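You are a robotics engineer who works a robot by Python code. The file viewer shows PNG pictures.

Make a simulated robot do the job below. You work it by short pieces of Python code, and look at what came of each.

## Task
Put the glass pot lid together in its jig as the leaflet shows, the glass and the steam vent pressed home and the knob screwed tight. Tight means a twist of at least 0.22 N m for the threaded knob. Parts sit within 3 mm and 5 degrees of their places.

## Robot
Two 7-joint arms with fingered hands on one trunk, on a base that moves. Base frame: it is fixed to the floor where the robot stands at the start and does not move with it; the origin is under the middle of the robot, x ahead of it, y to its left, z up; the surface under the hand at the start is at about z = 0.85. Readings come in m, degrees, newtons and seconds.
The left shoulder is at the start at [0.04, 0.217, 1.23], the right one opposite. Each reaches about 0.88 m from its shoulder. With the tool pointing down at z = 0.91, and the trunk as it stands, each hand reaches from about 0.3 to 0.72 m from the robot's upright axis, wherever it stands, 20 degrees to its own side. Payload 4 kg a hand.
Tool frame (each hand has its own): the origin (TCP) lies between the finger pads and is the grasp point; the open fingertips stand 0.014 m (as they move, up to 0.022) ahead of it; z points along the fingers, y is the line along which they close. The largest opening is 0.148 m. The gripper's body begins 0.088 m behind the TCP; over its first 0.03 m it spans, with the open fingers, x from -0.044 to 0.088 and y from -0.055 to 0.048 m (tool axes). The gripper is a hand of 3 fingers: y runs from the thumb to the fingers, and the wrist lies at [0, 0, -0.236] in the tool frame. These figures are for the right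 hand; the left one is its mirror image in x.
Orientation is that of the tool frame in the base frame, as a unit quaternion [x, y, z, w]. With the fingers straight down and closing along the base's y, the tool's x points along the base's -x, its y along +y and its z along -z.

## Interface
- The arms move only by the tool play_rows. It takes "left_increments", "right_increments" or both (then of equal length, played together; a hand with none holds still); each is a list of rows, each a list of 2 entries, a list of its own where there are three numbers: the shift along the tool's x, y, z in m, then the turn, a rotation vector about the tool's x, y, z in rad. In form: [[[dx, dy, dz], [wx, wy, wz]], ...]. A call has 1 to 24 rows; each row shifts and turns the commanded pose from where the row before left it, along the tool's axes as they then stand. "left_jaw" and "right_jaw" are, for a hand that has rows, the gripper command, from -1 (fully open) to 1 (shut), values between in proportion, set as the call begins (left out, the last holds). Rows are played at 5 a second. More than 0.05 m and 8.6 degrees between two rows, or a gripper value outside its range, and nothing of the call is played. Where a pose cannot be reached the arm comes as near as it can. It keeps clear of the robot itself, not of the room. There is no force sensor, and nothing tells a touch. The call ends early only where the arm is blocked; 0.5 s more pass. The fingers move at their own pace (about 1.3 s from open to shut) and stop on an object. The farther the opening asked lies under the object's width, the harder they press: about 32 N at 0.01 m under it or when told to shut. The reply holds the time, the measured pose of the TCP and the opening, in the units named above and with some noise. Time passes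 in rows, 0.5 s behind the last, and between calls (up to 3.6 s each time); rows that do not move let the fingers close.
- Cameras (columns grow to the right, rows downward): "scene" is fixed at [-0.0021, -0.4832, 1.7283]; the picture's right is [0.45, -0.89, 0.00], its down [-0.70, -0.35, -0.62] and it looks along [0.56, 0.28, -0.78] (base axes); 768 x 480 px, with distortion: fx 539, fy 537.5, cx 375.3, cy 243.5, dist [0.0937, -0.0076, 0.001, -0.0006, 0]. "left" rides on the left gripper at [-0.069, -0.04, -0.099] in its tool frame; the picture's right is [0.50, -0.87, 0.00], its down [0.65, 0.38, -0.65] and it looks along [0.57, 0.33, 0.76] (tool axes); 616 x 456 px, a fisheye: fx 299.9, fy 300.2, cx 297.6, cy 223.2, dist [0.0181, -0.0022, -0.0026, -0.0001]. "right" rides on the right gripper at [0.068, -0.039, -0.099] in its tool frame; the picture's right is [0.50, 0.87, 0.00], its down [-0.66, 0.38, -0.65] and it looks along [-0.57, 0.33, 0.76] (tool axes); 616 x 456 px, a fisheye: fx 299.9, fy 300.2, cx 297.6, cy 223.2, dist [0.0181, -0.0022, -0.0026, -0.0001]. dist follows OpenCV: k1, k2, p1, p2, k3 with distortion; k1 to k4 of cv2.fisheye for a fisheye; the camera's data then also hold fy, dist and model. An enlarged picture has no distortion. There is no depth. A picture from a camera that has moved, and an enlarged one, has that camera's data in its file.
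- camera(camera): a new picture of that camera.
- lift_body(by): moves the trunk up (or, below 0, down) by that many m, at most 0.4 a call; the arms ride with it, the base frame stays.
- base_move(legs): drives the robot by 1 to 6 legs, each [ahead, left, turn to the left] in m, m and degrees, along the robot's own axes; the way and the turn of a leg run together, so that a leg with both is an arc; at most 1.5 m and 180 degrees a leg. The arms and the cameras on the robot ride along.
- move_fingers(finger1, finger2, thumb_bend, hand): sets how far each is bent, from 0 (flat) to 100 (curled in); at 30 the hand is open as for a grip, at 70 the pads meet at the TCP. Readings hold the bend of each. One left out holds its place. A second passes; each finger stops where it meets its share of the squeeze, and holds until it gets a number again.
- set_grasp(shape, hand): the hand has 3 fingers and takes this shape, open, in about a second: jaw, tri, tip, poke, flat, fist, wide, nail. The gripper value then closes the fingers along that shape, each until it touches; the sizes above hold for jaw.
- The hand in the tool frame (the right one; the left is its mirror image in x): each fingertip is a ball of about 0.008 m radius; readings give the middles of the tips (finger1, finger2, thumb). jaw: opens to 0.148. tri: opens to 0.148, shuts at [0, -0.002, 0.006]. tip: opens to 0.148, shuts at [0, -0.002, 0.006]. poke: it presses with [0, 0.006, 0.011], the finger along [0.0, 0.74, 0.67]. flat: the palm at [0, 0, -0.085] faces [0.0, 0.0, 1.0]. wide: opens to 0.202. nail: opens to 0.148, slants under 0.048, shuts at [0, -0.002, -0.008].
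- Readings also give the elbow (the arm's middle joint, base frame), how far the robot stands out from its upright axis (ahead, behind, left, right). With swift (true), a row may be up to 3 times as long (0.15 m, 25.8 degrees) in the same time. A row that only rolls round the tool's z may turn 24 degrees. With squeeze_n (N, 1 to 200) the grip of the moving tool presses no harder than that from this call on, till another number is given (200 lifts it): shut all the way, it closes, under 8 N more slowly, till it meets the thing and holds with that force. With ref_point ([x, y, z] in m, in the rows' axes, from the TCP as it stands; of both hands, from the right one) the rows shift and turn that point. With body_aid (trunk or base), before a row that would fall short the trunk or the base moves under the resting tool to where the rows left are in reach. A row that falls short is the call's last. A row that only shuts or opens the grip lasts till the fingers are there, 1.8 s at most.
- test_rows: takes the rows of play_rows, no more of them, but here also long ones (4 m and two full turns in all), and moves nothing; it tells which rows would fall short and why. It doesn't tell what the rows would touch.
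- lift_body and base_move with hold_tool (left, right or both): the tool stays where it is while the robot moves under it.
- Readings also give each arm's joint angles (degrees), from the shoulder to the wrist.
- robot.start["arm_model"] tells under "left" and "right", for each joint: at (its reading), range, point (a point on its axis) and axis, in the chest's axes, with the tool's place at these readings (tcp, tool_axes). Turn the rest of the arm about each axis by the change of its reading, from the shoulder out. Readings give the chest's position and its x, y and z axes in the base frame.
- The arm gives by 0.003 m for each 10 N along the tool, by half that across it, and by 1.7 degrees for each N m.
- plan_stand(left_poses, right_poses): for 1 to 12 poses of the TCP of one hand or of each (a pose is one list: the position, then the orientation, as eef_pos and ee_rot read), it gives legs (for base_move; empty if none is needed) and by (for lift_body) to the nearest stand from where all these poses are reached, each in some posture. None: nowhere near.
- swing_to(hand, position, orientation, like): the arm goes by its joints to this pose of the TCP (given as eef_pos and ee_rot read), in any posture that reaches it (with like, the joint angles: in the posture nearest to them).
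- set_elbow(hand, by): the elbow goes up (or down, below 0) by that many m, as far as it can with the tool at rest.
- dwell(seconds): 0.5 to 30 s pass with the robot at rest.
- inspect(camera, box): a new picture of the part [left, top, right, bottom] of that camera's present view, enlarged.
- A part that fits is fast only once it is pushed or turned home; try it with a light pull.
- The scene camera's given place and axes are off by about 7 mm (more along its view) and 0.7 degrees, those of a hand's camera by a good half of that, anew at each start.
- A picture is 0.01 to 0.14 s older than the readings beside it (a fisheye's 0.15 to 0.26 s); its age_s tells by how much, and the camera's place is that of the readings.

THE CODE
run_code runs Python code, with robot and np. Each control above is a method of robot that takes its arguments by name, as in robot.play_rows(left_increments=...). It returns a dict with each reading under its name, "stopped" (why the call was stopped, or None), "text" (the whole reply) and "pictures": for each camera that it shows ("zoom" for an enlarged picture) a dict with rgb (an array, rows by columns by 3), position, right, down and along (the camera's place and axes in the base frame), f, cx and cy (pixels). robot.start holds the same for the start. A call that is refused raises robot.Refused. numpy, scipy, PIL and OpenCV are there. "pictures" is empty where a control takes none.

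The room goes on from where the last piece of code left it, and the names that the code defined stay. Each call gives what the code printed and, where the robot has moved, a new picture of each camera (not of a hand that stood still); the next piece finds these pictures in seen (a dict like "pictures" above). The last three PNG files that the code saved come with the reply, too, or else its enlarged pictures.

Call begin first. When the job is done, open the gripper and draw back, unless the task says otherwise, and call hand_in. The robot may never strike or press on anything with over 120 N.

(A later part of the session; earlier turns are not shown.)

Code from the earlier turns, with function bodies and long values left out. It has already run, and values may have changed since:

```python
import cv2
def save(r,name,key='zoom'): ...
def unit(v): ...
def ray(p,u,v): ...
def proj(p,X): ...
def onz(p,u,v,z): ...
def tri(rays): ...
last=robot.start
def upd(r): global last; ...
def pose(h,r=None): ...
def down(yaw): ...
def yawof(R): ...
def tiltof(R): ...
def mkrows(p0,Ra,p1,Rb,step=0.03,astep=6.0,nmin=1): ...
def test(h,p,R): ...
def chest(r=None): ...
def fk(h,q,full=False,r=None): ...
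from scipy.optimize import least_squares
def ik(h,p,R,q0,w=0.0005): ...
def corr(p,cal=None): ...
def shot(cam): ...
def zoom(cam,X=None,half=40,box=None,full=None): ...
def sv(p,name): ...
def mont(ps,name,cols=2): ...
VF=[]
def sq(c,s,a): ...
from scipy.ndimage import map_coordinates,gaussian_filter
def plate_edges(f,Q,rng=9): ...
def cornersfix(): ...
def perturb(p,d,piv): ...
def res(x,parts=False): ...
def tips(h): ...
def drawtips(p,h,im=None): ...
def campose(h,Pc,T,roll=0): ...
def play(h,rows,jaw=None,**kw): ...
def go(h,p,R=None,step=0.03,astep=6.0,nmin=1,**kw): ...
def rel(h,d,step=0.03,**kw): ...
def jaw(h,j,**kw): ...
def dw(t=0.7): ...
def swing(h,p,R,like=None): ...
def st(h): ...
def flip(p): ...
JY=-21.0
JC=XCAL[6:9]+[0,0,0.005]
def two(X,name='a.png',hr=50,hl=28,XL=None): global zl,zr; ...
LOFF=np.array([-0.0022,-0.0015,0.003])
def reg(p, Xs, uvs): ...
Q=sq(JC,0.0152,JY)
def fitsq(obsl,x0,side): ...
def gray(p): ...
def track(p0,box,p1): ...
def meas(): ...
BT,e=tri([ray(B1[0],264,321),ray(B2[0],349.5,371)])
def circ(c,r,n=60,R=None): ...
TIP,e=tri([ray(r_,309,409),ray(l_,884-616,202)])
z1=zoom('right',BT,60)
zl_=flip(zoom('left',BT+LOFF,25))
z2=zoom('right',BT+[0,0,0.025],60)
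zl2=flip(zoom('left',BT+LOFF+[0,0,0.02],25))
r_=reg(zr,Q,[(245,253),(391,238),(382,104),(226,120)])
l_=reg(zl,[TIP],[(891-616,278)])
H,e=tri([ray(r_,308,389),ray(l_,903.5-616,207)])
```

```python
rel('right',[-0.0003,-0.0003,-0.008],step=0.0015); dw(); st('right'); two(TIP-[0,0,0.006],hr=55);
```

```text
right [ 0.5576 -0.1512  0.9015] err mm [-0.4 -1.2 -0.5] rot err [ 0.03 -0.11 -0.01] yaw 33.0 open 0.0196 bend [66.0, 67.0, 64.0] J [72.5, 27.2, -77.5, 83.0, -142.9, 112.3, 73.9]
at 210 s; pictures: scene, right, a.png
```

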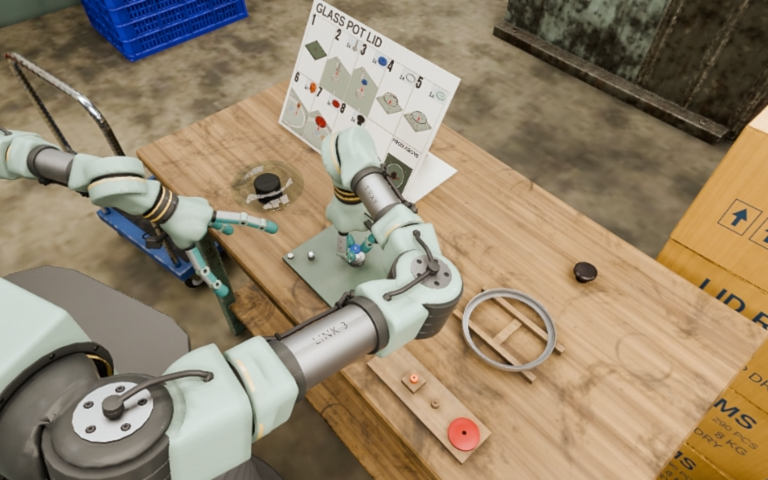

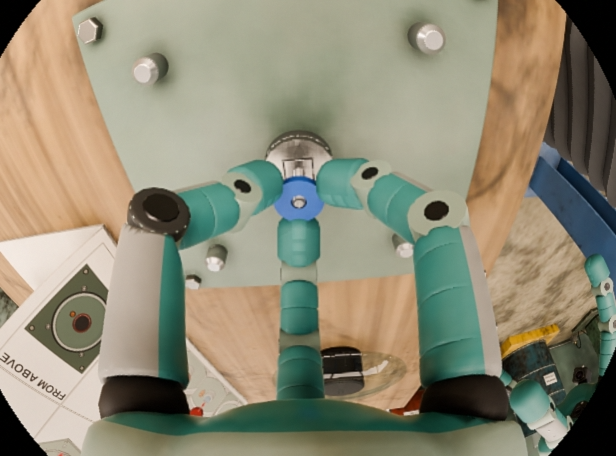

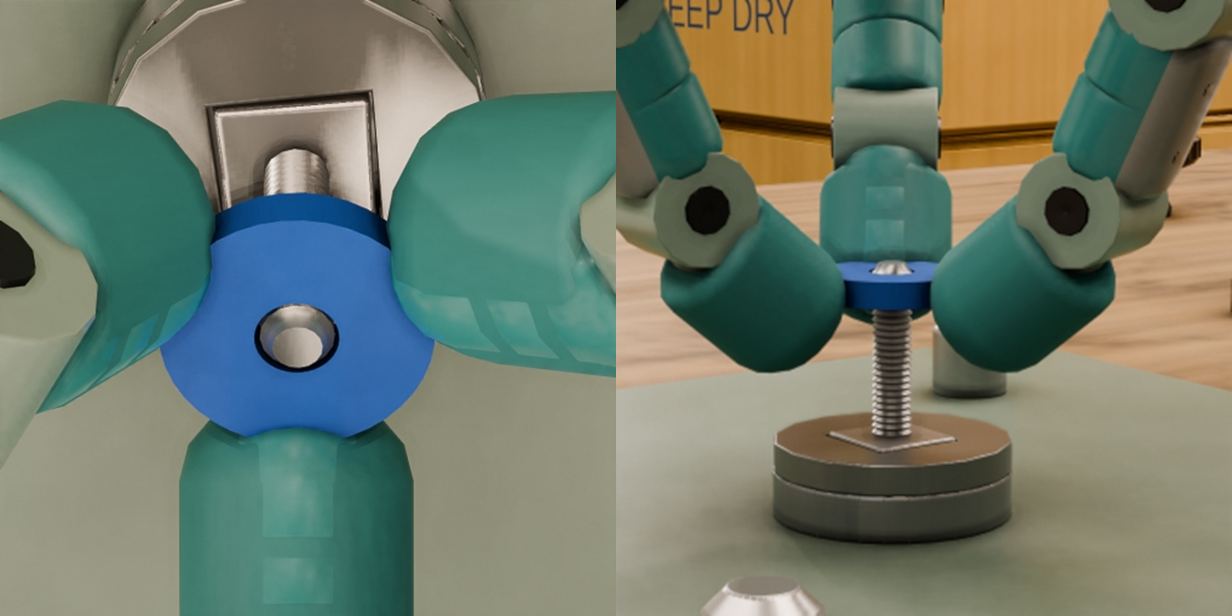

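```python
rel('right',[0,0,-0.013],step=0.002); dw(); st('right'); two(TIP-[0,0,0.012],name='b.png',hr=55)
jaw('right',0.45); rel('right',[0,0,0.04],step=0.01); dw(); two(TIP-[0,0,0.015],hr=50);
```

```text
right [ 0.5577 -0.1502  0.8877] err mm [-0.3 -0.2 -1.3] rot err [ 0.03 -0.11 -0.01] yaw 33.0 open 0.0196 bend [66.0, 67.0, 64.0] J [71.1, 26.9, -77.5, 82.1, -143.3, 110.9, 74.1]
at 216 s; pictures: scene, right, b.png, a.png
```

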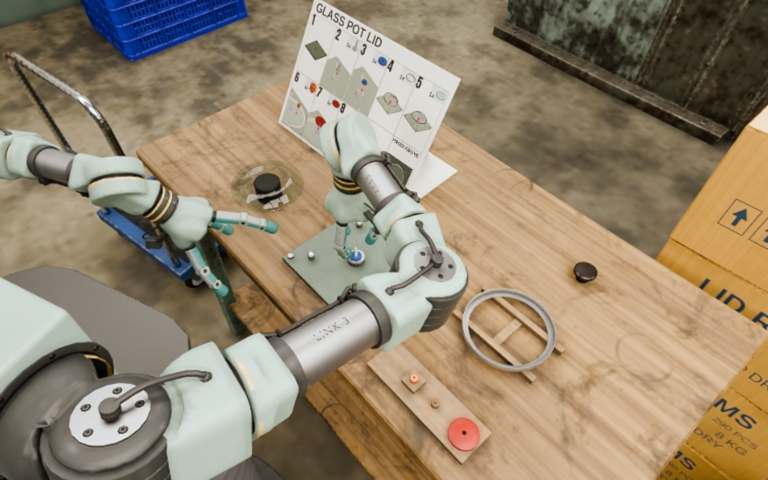

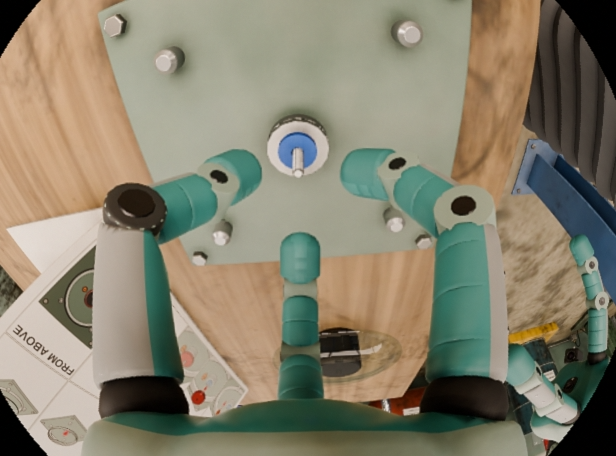

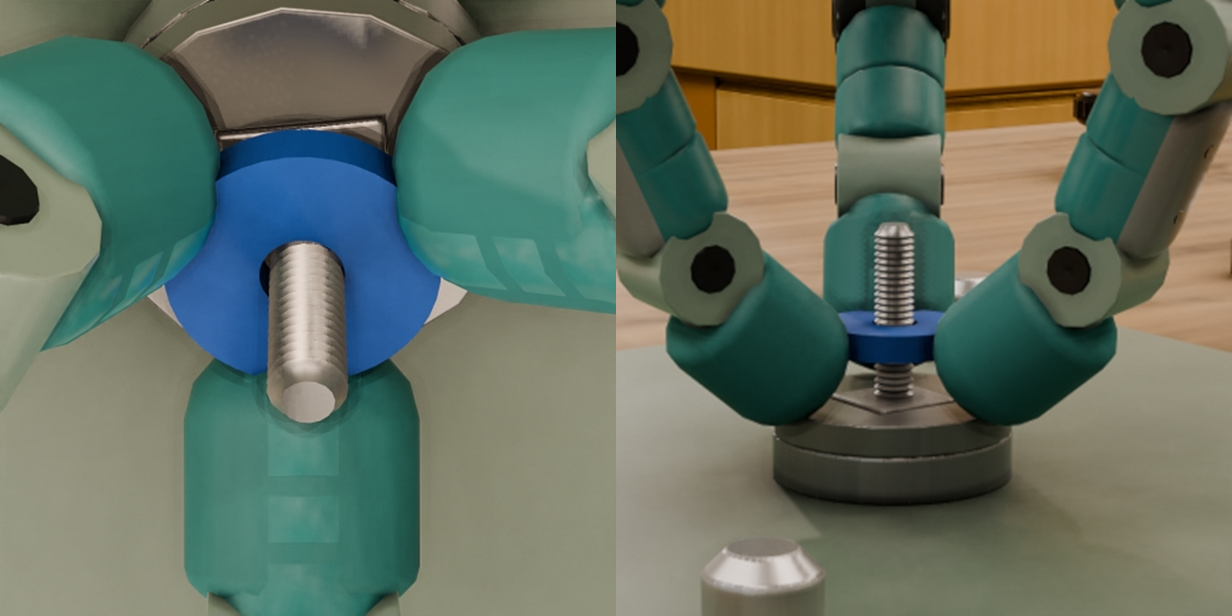

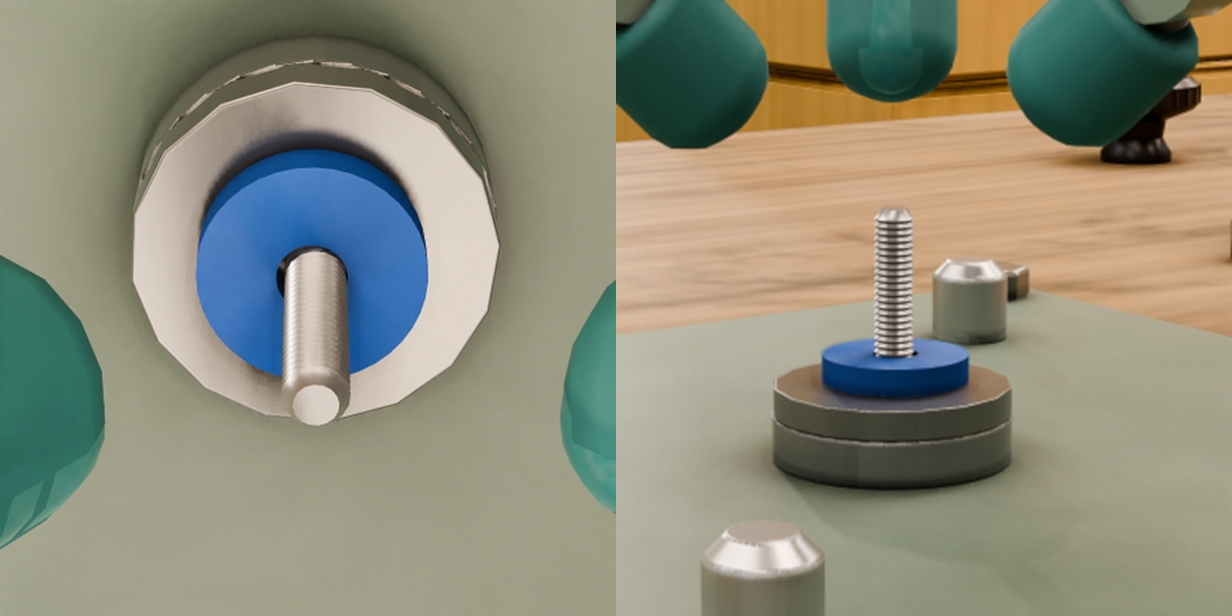

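```python
rel('right',[0,0,0.05]); jaw('right',-1)
print(test('right',[0.53,-0.46,0.98],33))
go('right',[0.53,-0.46,0.98],33); dw(); st('right')
RG=np.array([0.535,-0.465,0.875])
f=shot('right'); G1=[f,zoom('right',RG,125,full=f)]
go('right',[0.53,-0.46,0.98],123);go('right',[0.53,-0.46,0.98],213); dw(); st('right')
f=shot('right'); G2=[f,zoom('right',RG,125,full=f)]
mont([G1[1],G2[1]],'a.png')
GLf=flip(zoom('left',RG+LOFF,50)); sv(GLf,'b.png')
r=robot.inspect(camera='scene',box=[450,285,570,380]); save(r,'c.png')
```

```text
every row is in reach
right fingertips at the last pose, as now bent (base frame): [[0.452, -0.464, 0.974], [0.571, -0.387, 0.974], [0.578, -0.529, 0.975]]
right [ 0.5285 -0.4611  0.9816] err mm [-1.5 -1.1  1.6] rot err [ 0.14 -0.08 -0.01] yaw 33.0 open 0.1468 bend [30.0, 30.0, 31.0] J [82.6, 59.4, -80.7, 77.5, -130.9, 112.0, 38.0]
right [ 0.5293 -0.4603  0.9781] err mm [-0.7 -0.3 -1.9] rot err [-0.1   0.33 -0.01] yaw -147.0 open 0.1468 bend [30.0, 30.0, 31.0] J [95.6, 58.9, -102.5, 77.1, -116.3, 100.1, -136.2]
at 231 s; pictures: scene, right, a.png, b.png, c.png
```

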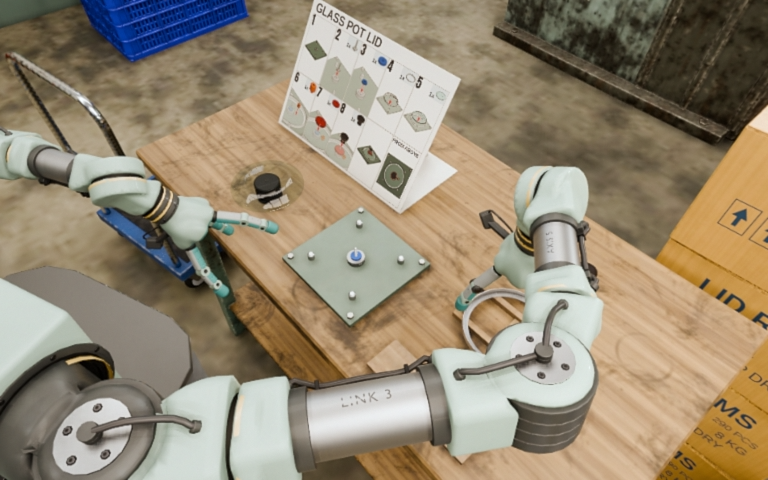

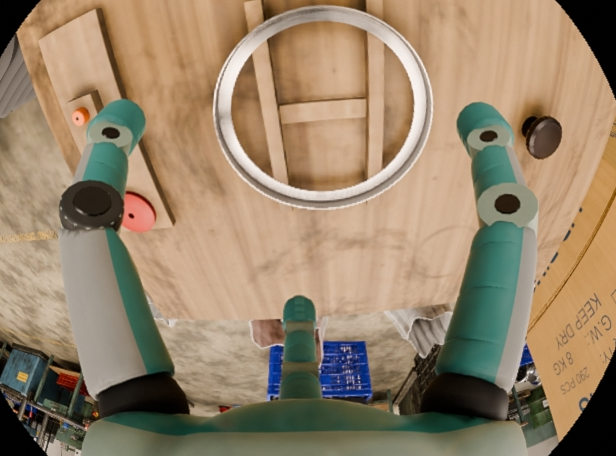

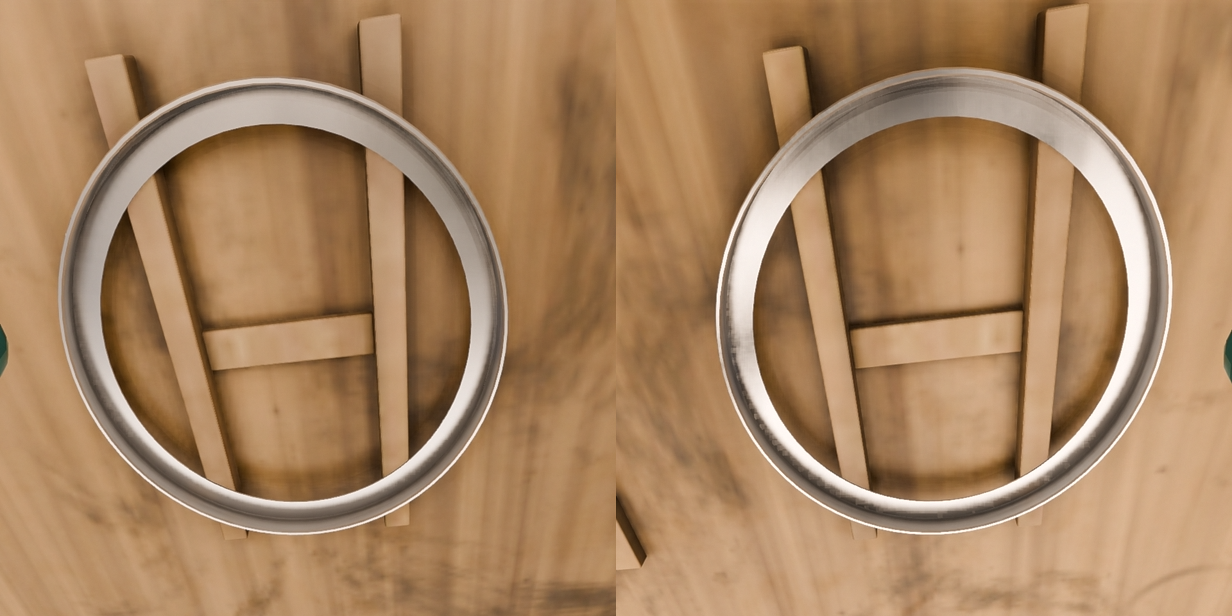

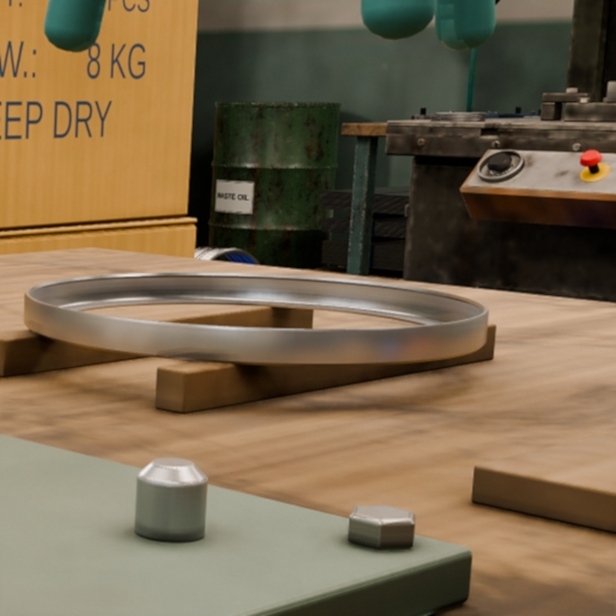

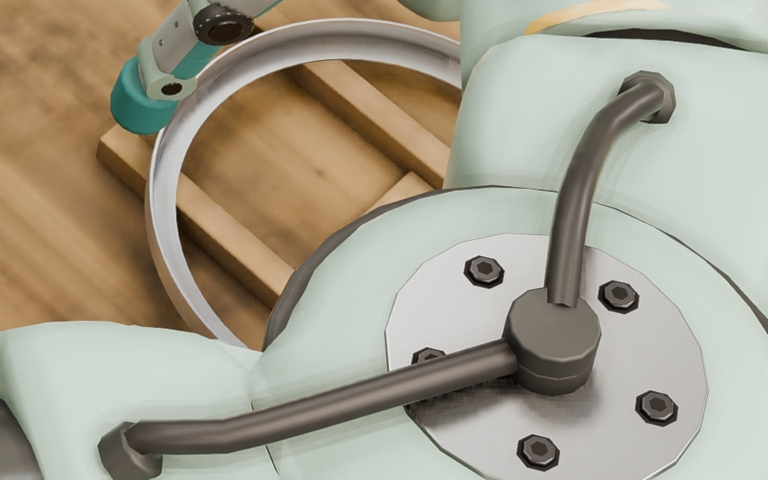

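```python
def fitcirc(obsl,x0,fixr=None,fixz=None):
    def f(x):
        z=x[2] if fixz is None else fixz; r=x[3] if fixr is None else fixr
        return np.array([np.linalg.norm(onz(p,*uv,z)[:2]-x[:2])-r for p,uvs in obsl for uv in uvs])*1000
    s=least_squares(f,x0,x_scale=0.001); return s.x,s.fun.round(2)
o=lambda L:[(u-616,v) for u,v in L]
print('top outer',fitcirc([(G1[1],[(62,300),(508,310),(272,78),(283,534),(440,469),(120,463)]),(G2[1],o([(717,305),(1171,290),(935,534),(1100,462),(780,470)]))],[0.535,-0.465,0.875,0.075]))
print('inner',fitcirc([(G1[1],[(100,305),(471,310),(275,124),(290,501),(409,456),(160,168),(203,475)]),(G2[1],o([(753,308),(1128,298),(945,117),(935,500),(1037,139),(1015,479),(822,167)]))],[0.535,-0.465,0.865,0.065]))
for p,L in [(G1[1],[(85,60),(124,55),(360,20),(400,14),(409,525),(226,539)])]:
    print([onz(p,*u,0.864).round(4) for u in L])
pins=[]
for k,a,b in [(0,(210,32),None)]: pass
VFc=[corr(f) for f in VF]
pl=[[(VFc[1],(210,32)),(VFc[3],(387,649-456)),(VFc[4],(902-616,706-456)),(VFc[6],(200,688-456))],
    [(VFc[1],(442,84)),(VFc[3],(231,667-456)),(VFc[4],(769-616,586-456)),(VFc[6],(185,486-456))],
    [(VFc[1],(373,246)),(VFc[3],(180,512-456)),(VFc[6],(446,516-456)),(VFc[0],(289,233))],
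    [(VFc[1],(202,221)),(VFc[3],(381,477-456)),(VFc[4],(1055-616,614-456)),(VFc[6],(384,702-456))]]
for L in pl:
    X,e=tri([ray(p,*u) for p,u in L]); pins.append(X); d=X-JC; print(X,np.hypot(*d[:2]),np.degrees(np.arctan2(d[1],d[0])),e)
```

```text
top outer (array([ 0.5468, -0.4676,  0.8756,  0.0818]), array([-1.27,  1.15,  0.6 ,  0.28, -2.19,  2.83,  0.63, -1.4 ,  0.04, -0.29, -0.37]))
inner (array([ 0.546 , -0.4676,  0.8632,  0.0711]), array([ 0.73,  0.29, -0.04,  0.83, -0.68,  0.16, -0.03,  0.28, -0.31, -0.24, -0.21, -0.43, -0.44,  0.08]))
[array([ 0.5567, -0.5694,  0.864 ]), array([ 0.5457, -0.5651,  0.864 ]), array([ 0.481 , -0.5406,  0.864 ]), array([ 0.4704, -0.5366,  0.864 ]), array([ 0.5353, -0.3658,  0.864 ]), array([ 0.6209, -0.3994,  0.864 ])]
[ 0.4746 -0.1885  0.8736] 0.0913636557991736 -156.16319230591353 [0.0002, 0.0002, 0.0004, 0.0005]
[ 0.5208 -0.0692  0.8719] 0.09041813663810537 114.36610903707633 [0.0002, 0.0005, 0.0009, 0.0006]
[ 0.6408 -0.1148  0.8726] 0.09046725993710772 23.967995029220447 [0.0012, 0.0005, 0.0003, 0.0015]
[ 0.5947 -0.2348  0.8719] 0.09094030829369362 -66.26865985209179 [0.0008, 0.0009, 0.0004, 0.001]
at 231 s; pictures: none, as the robot has not moved
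```

```python
go('right',[0.546,-0.4676,0.95],125); go('right',[0.546,-0.4676,0.94],39)
upd(robot.set_grasp(shape='wide',hand='right')); dw()
ims=[]
for j in [-1,-0.85,-0.7,-0.55]:
    jaw('right',j); T=np.array(last['right_fingertips']); print(j,last['right_opening'],np.hypot(T[:,0],T[:,1]),T[:,2],last['right_bend'])
    if j in(-1,-0.7): ims.append(drawtips(flip(zoom('left',np.array([0.546,-0.4676,0.92]),70)),'right'))
mont(ims,'a.png')
f=shot('right'); G3=[f,zoom('right',RG,125,full=f)]
```

```text
-1 0.202 [0.1093 0.1095 0.109 ] [-0.0111 -0.012  -0.014 ] [4.0, 4.0, 0.0]
-0.85 0.1841 [0.102  0.1014 0.1017] [-0.0072 -0.0068 -0.0071] [13.0, 13.0, 7.0]
-0.7 0.1708 [0.0933 0.0934 0.0943] [-0.0009 -0.0007 -0.0009] [20.0, 20.0, 16.0]
-0.55 0.1543 [0.0868 0.0864 0.086 ] [0.0037 0.0027 0.0032] [27.0, 26.0, 23.0]
at 247 s; pictures: scene, right, a.png
```

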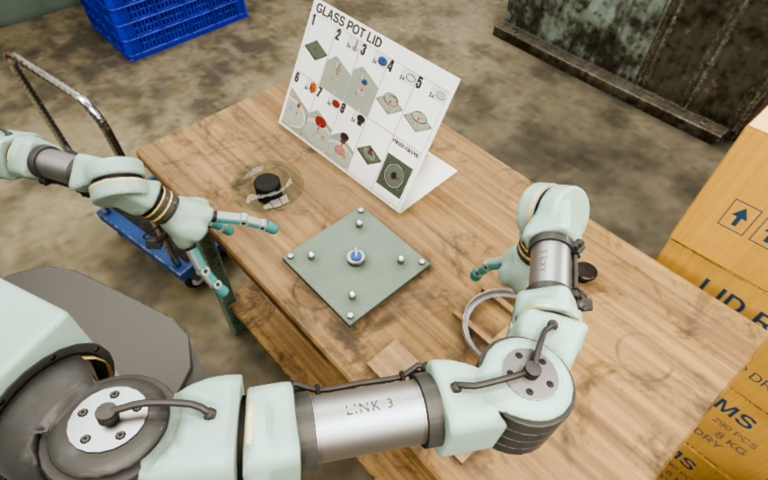

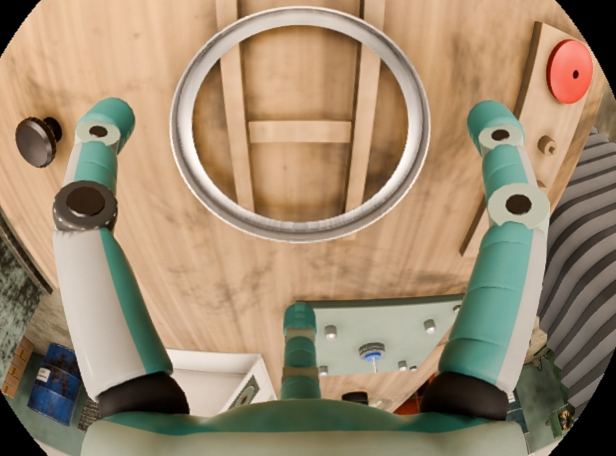

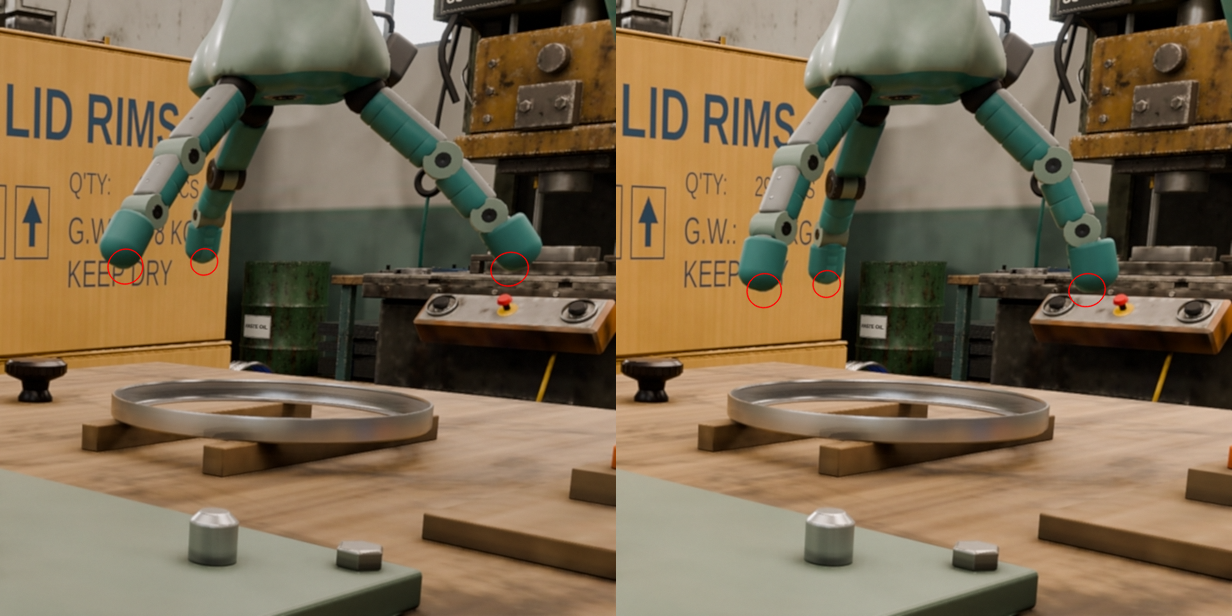

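```python
jaw('right',-0.82)
print('top outer',fitcirc([(G3[0],[(170,128),(430,128),(300,243),(302,8)]),(G2[0],[(213,108),(433,108),(318,209)]),(G1[1],[(58,300),(508,310),(283,535)])],[0.535,-0.465,0.875,0.075]))
go('right',[0.546,-0.4676,0.89],39,step=0.012); go('right',[0.546,-0.4676,0.873],39,step=0.005); dw(); st('right')
z=flip(zoom('left',np.array([0.546,-0.4676,0.872]),58)); sv(z,'a.png')
f=shot('right'); T=tips('right'); zs=[zoom('right',t,45,full=f) for t in T]; mont(zs,'b.png',3)
```

```text
top outer (array([ 0.5467, -0.4669,  0.875 ,  0.0825]), array([ 0.98, -0.45, -0.02, -0.17,  0.14, -1.11,  0.04,  0.14,  0.31,  0.14]))
right [ 0.5458 -0.4677  0.8722] err mm [-0.2 -0.1 -0.8] rot err [0.22 0.08 0.26] yaw 39.3 open 0.1828 bend [15.0, 15.0, 10.0] J [69.1, 53.6, -76.8, 65.9, -129.2, 97.5, 32.7]
at 252 s; pictures: scene, right, a.png, b.png
```

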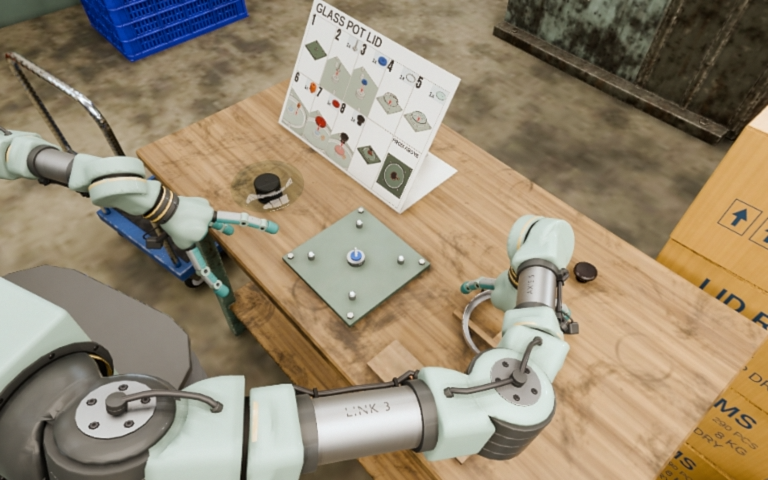

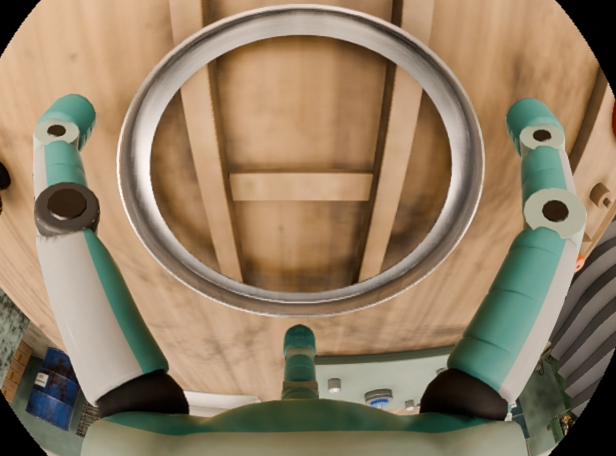

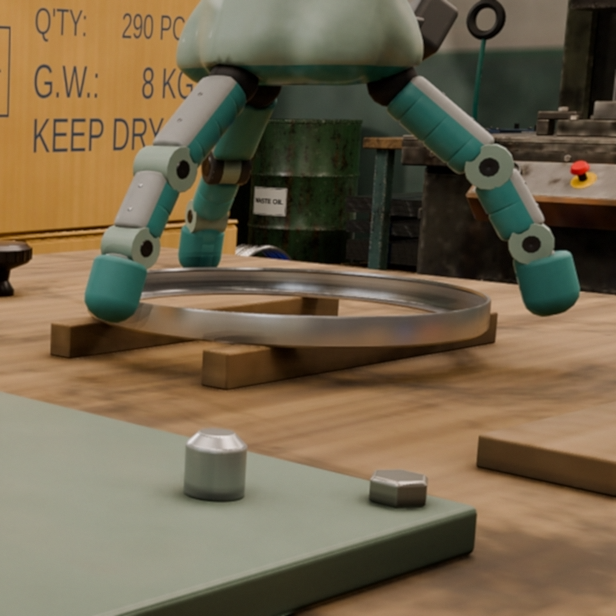

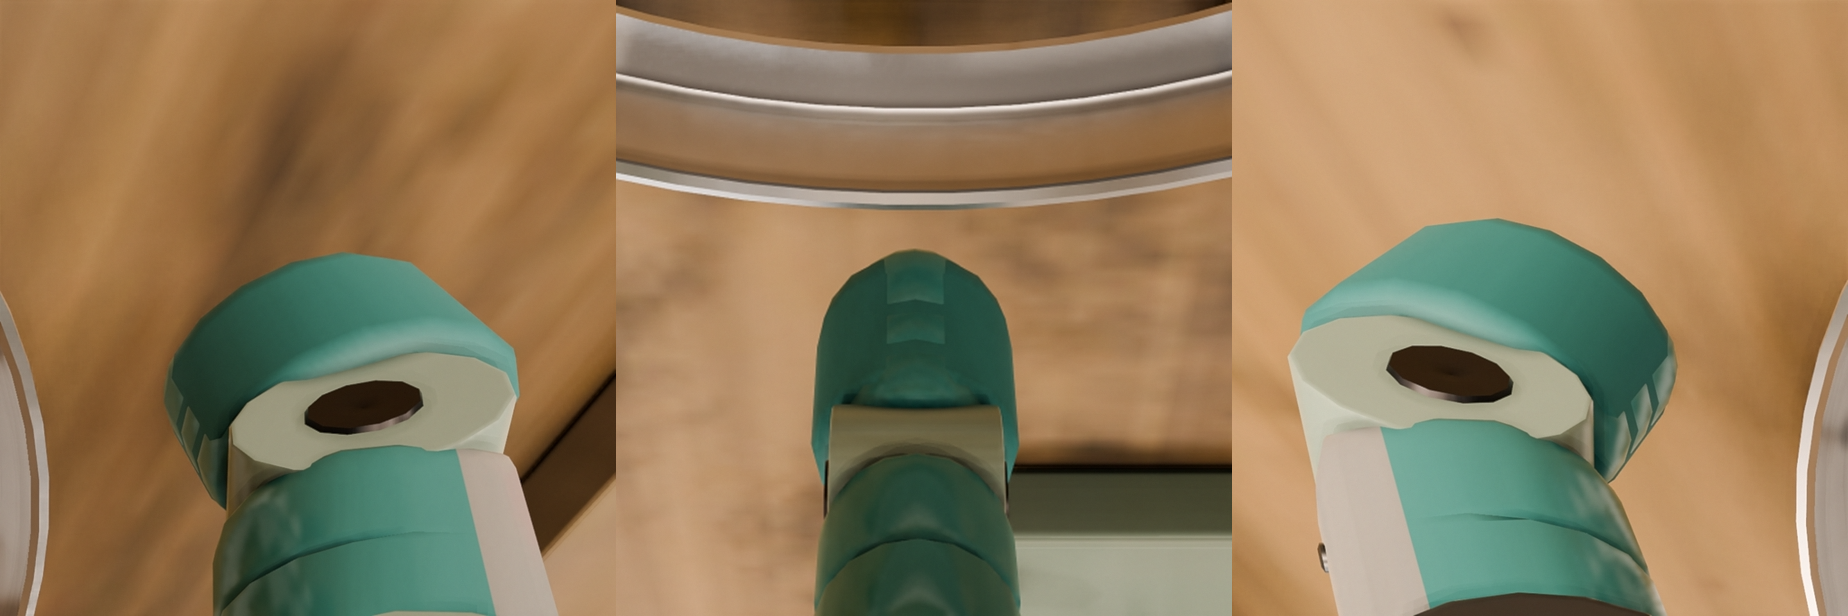

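```python
rel('right',[0,0,-0.001]); jaw('right',-0.45,squeeze_n=12); dw(1); st('right'); print(last['right_fingertips'])
z=flip(zoom('left',np.array([0.546,-0.4676,0.872]),58))
rel('right',[0,0,0.015],step=0.004); dw(); st('right'); print(last['right_fingertips'])
z2=flip(zoom('left',np.array([0.546,-0.4676,0.872]),58)); mont([z,z2],'a.png')
```

```text
right [ 0.5465 -0.4673  0.8715] err mm [ 0.5  0.3 -0.5] rot err [ 0.25 -0.03  0.15] yaw 39.2 open 0.1629 bend [25.0, 25.0, 24.0] J [69.0, 53.5, -76.8, 65.6, -129.1, 97.3, 32.6]
[[0.0769, 0.0428, 0.0019], [-0.0753, 0.0442, 0.0021], [0.0, -0.0856, 0.0029]]
right [ 0.5454 -0.4696  0.8868] err mm [-0.6 -2.  -0.2] rot err [ 0.4  -0.1   0.15] yaw 39.2 open 0.164 bend [25.0, 25.0, 24.0] J [70.7, 54.3, -77.3, 66.8, -129.4, 99.2, 32.2]
[[0.0758, 0.0432, 0.0012], [-0.0773, 0.0438, 0.0013], [-0.0008, -0.0849, 0.0036]]
at 258 s; pictures: scene, right, a.png
```

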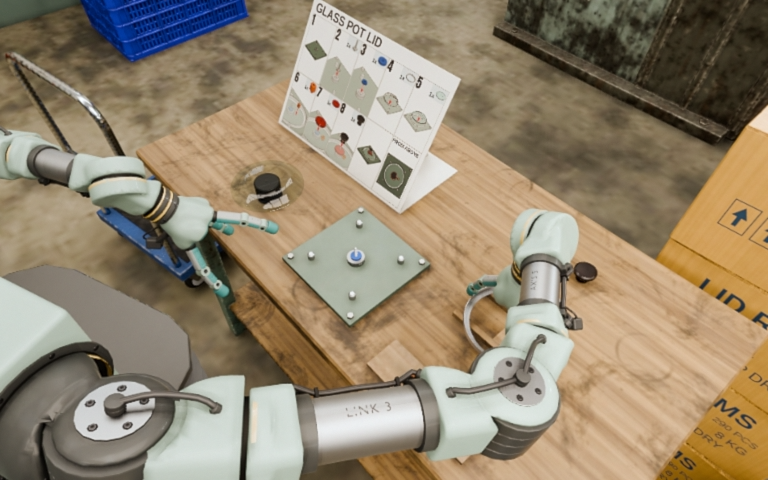

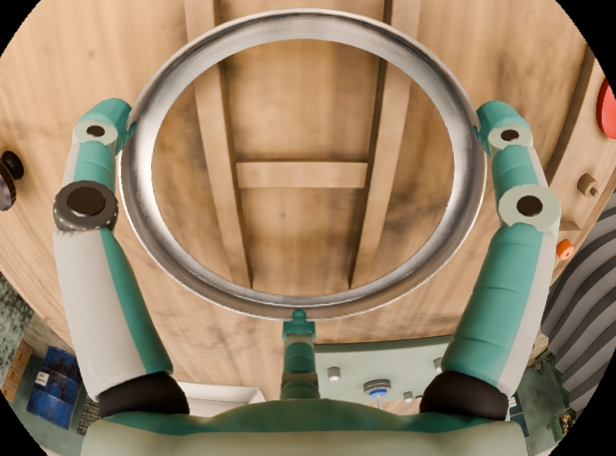

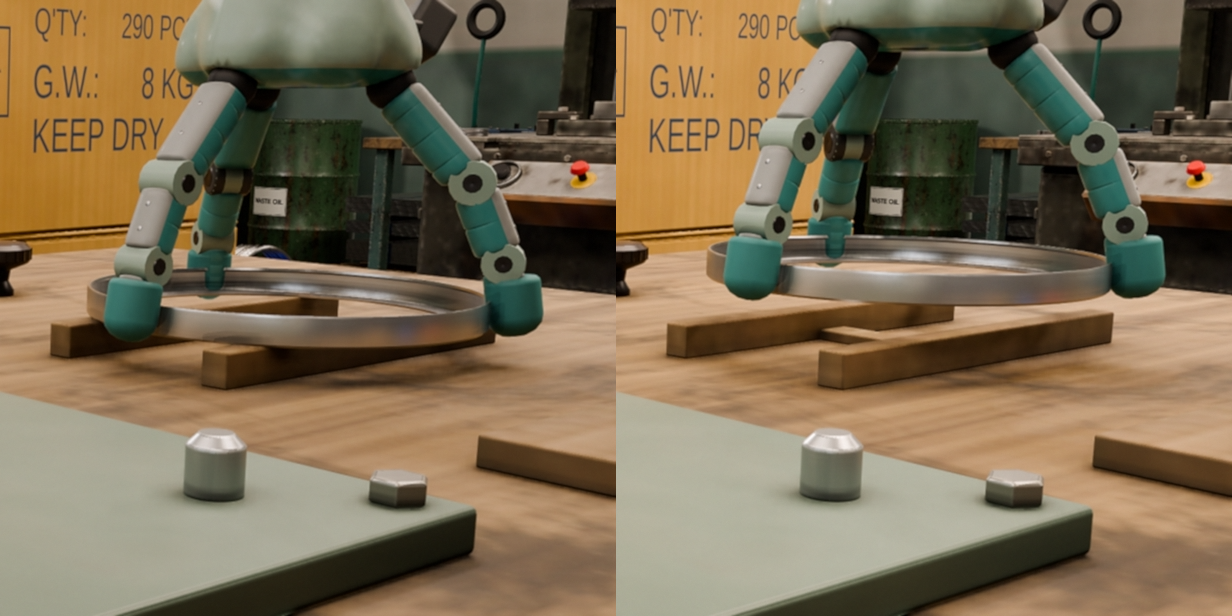

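```python
go('right',[0.546,-0.4676,0.93],39,step=0.01); go('right',[JC[0],JC[1],0.93],39,step=0.018); go('right',[JC[0],JC[1],0.889],39,step=0.008); dw(); st('right')
fR=shot('right'); zR=zoom('right',box=[100,0,510,330],full=fR); z=flip(zoom('left',JC+LOFF,100)); sv(zR,'a.png'); sv(z,'b.png')
```

```text
right [ 0.5573 -0.1518  0.8872] err mm [-0.8 -0.3 -1.8] rot err [0.22 0.08 0.15] yaw 39.2 open 0.1621 bend [24.0, 25.0, 25.0] J [73.2, 27.6, -80.1, 82.6, -140.1, 109.0, 69.5]
at 266 s; pictures: scene, right, a.png, b.png
```

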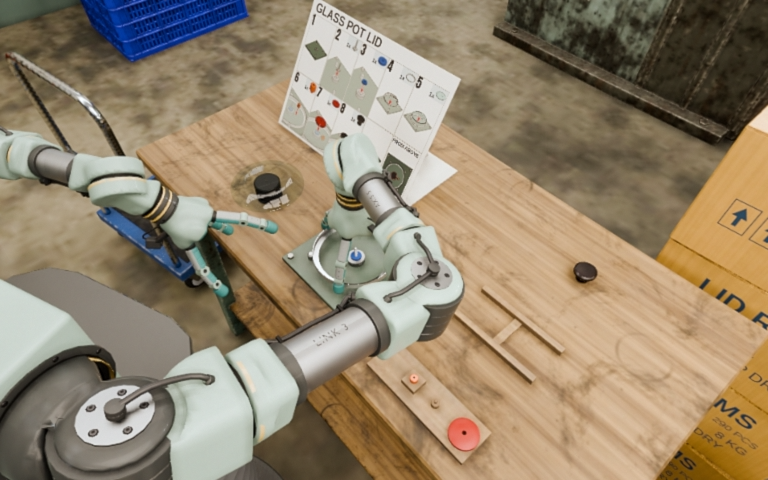

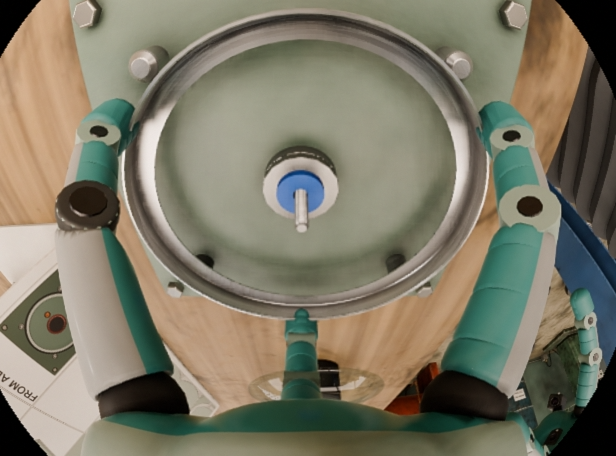

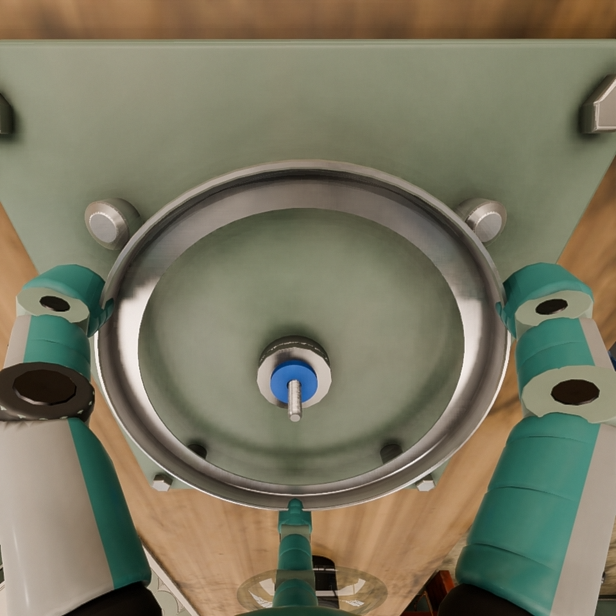

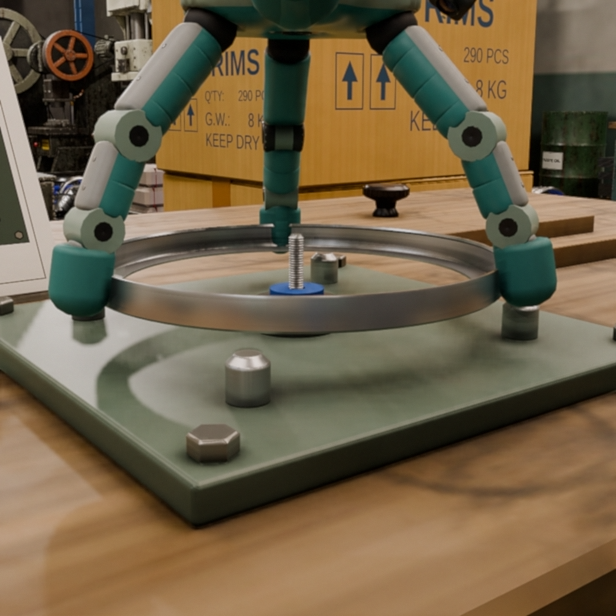

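```python
PINS=[JC+np.array([0.0908*np.cos(np.radians(a)),0.0908*np.sin(np.radians(a)),0.8728-JC[2]]) for a in [24,114,204,294]]
print(proj(zR,PINS),proj(zR,TIP))
r_=reg(zR,[TIP],[(295,418)]); print(r_['position']-zR['position'],proj(r_,PINS))
def radial_edges(p,c,r,rng=0.004,n=72,score=None):
    im=gaussian_filter(p['rgb'].astype(float),(0.8,0.8,0)); out=[]
    for t in np.linspace(0,2*np.pi,n,endpoint=False):
        ss=np.linspace(-rng,rng,81); X=np.array(c)+np.outer(r+ss,[np.cos(t),np.sin(t),0]); uv=proj(p,X)
        if uv.min()<2 or uv[:,0].max()>im.shape[1]-3 or uv[:,1].max()>im.shape[0]-3: continue
        pr=np.stack([map_coordinates(im[...,k],[uv[:,1],uv[:,0]],order=1) for k in range(3)],1)
        g=score(pr); d=np.gradient(g); i=np.argmax(d)
        if 3<i<77: out.append(uv[i])
    return out
E_=radial_edges(r_,[JC[0],JC[1],0.880],0.071,score=lambda pr:(pr[:,0]+pr[:,2]-2*pr[:,1])/(pr.sum(1)+20))
im=zR['rgb'].copy()
for u in E_: cv2.circle(im,tuple(int(round(x)) for x in u),1,(255,0,0),-1)
sv(im,'a.png')
def fitc(obsl,x0,fixr=None,fixz=None):
    def f(x):
        z=x[2] if fixz is None else fixz; r=x[3] if fixr is None else fixr
        return np.array([np.linalg.norm(onz(p,*uv,z)[:2]-x[:2])-r for p,uvs in obsl for uv in uvs])*1000
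    s=least_squares(f,x0,x_scale=0.001,loss='cauchy',f_scale=0.3); return s.x,float(np.median(np.abs(s.fun)))
for rr in [0.0705,0.071,0.0715]:
    x,e=fitc([(r_,E_)],[JC[0],JC[1],0.88,0.071],fixr=rr); print(rr,(x[:2]-JC[:2])*1000,x[2],e)
x,e=fitc([(r_,E_)],[JC[0],JC[1],0.88,0.071]); print(x,e)
```

```text
[[191.5214 464.952 ]
 [394.1622 464.5039]
 [479.3861 228.5474]
 [110.3206 228.0292]] [294.3214 419.9147]
[0.0005 0.0005 0.0005] [[191.9848 463.6943]
 [394.6126 463.2502]
 [480.1964 226.2917]
 [111.1743 225.7607]]
0.0705 [-2.116   0.6949] 0.8841113557043985 0.13324690189576993
0.071 [-1.9393  1.2489] 0.8833428671094442 0.1338090527739505
0.0715 [-1.7625  1.8029] 0.8825744080588096 0.1343573649326968
[ 0.5311 -0.2289  0.9926  0.    ] 4.0008241837345826e-07
at 266 s; pictures: a.png
```

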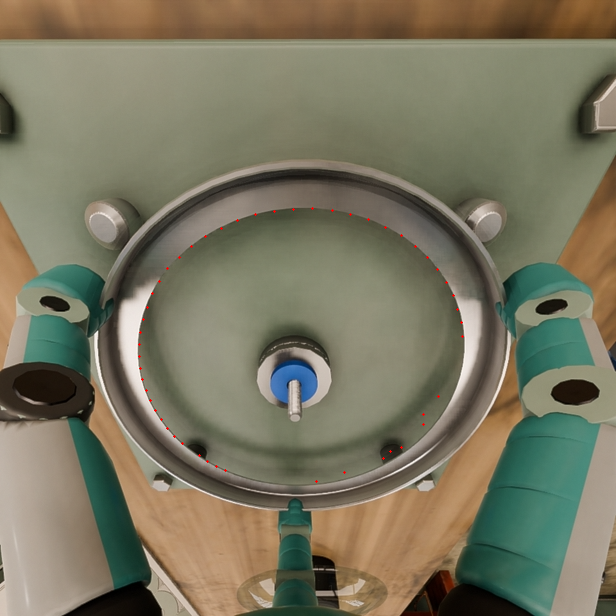

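```python
print(proj(fR,PINS),proj(fR,TIP),zR['f'],zR['cx'],zR['cy'],zR['along'],fR['along'])
im=cv2.resize(fR['rgb'],None,fx=2,fy=2,interpolation=cv2.INTER_CUBIC)
def poly(im,p,X,s=1,col=(255,0,0)):
    uv=(proj(p,X)+0.5)*s-0.5; cv2.polylines(im,[np.round(uv*16).astype(np.int32)],False,col,1,cv2.LINE_AA,4)
for P_ in PINS: poly(im,fR,circ(P_,0.0035),2)
QP=sq([JC[0],JC[1],0.8607],0.2135,JY)
for k in range(4): poly(im,fR,np.linspace(QP[k],QP[(k+1)%4],40),2)
poly(im,fR,circ(JC,0.018),2); poly(im,fR,circ(TIP,0.002),2)
sv(im,'a.png')
```

```text
[[200.573  274.5136]
 [398.3618 273.9463]
 [455.8838  68.6508]
 [145.1615  67.2343]] [301.1937 230.7744] 293.8 290.8 412.5 [ 0.2301  0.6119 -0.7564] [ 0.2301  0.6119 -0.7564]
at 266 s; pictures: a.png
```

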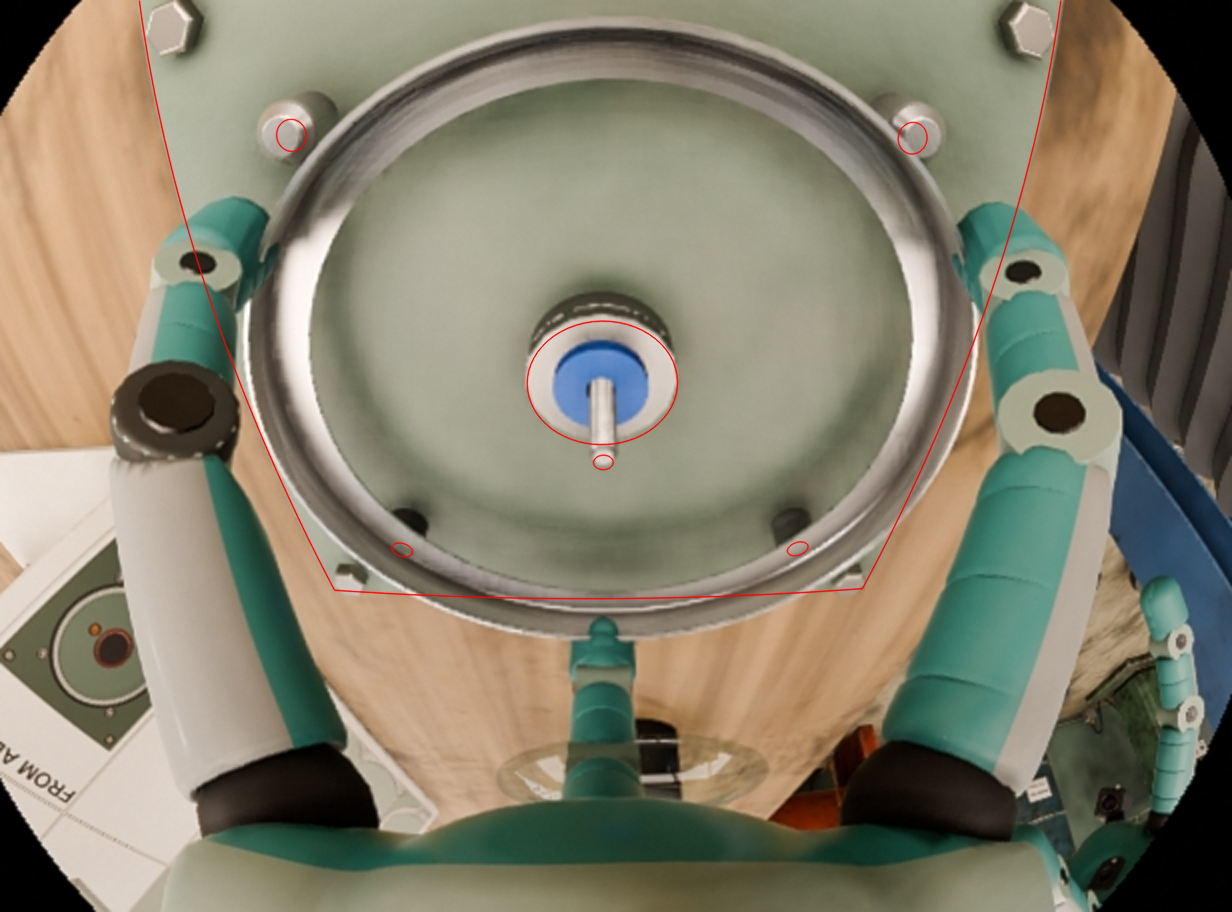

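```python
rel('right',[0.0017,-0.001,-0.002]); rel('right',[0,0,-0.008],step=0.002); dw(); st('right')
fR=shot('right'); zs=[zoom('right',P_,36,full=fR) for P_ in PINS[2:]]; mont(zs,'a.png'); z=flip(zoom('left',JC+LOFF,100)); sv(z,'b.png')
```

```text
right [ 0.56   -0.1536  0.8792] err mm [ 0.2 -1.1  0.2] rot err [0.11 0.04 0.15] yaw 39.2 open 0.1623 bend [25.0, 25.0, 25.0] J [72.3, 27.2, -80.1, 81.2, -140.3, 107.8, 69.1]
at 269 s; pictures: scene, right, a.png, b.png
```

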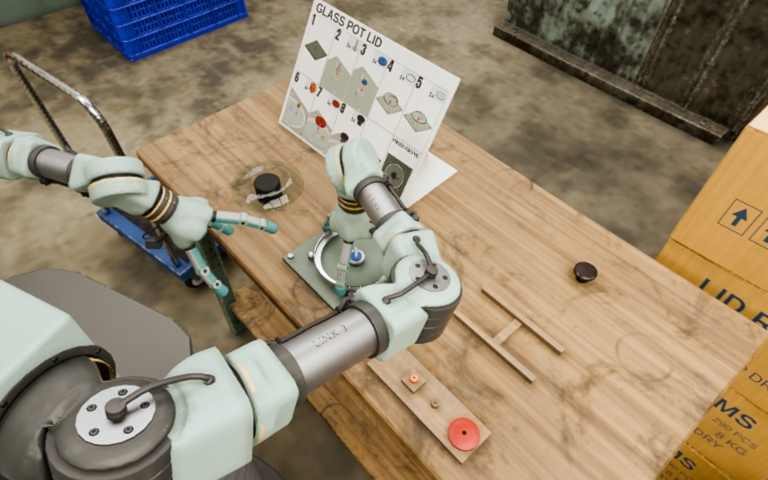

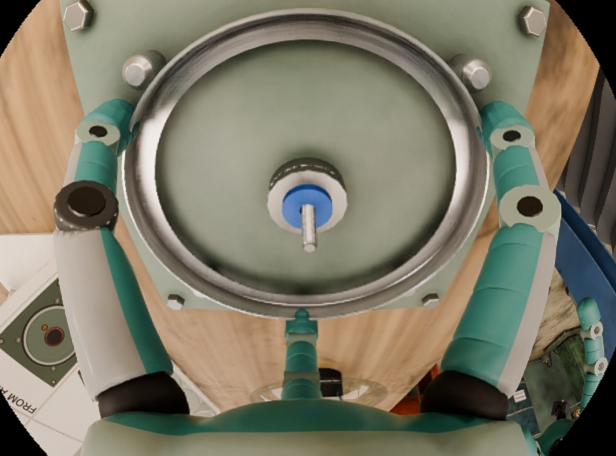

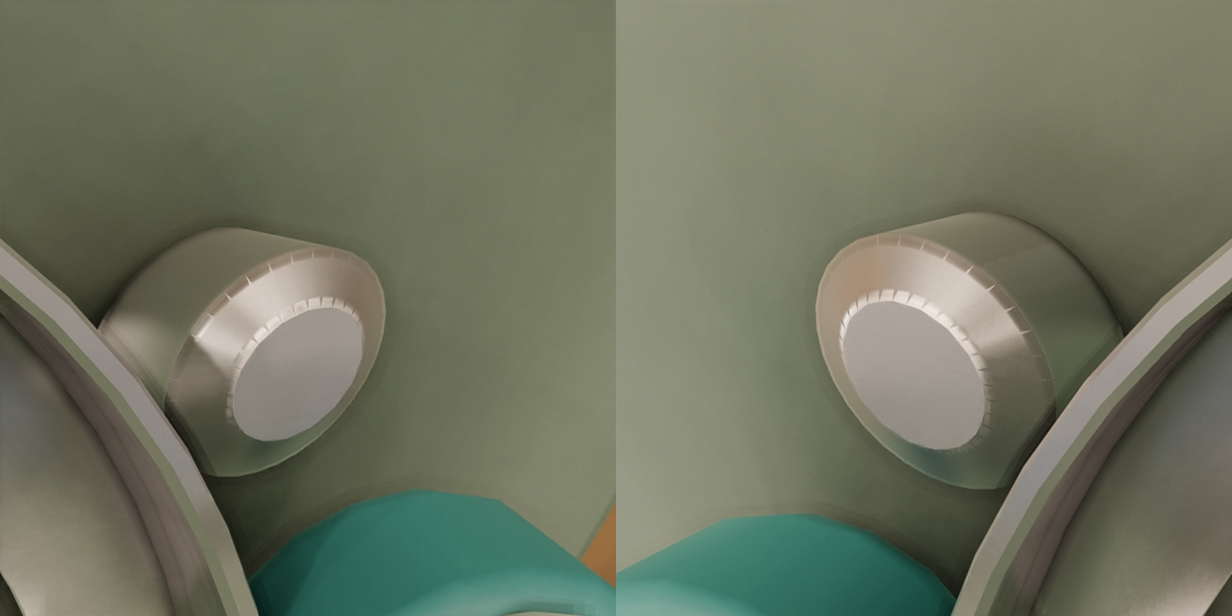

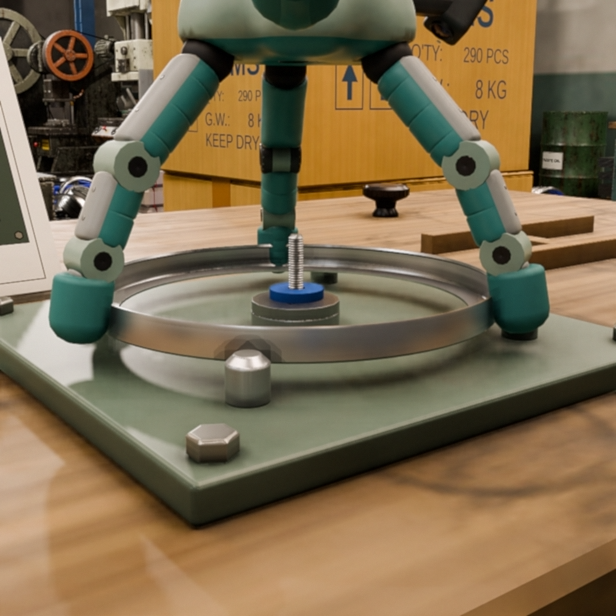

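```python
rel('right',[-0.0003,0.0003,-0.008],step=0.002); dw(); st('right'); print(last['right_fingertips'])
z=flip(zoom('left',JC+LOFF,100)); sv(z,'b.png')
z=flip(zoom('left',PINS[1]+LOFF,40)); sv(z,'a.png')
```

```text
right [ 0.5597 -0.1526  0.8723] err mm [ 0.2 -0.4  1.3] rot err [-0.03 -0.25  0.15] yaw 39.2 open 0.1634 bend [25.0, 25.0, 24.0] J [71.6, 27.0, -80.3, 81.0, -140.9, 107.0, 69.6]
[[0.0756, 0.0452, 0.0011], [-0.0759, 0.0444, 0.0014], [-0.0003, -0.0853, 0.0035]]
at 272 s; pictures: scene, right, b.png, a.png
```

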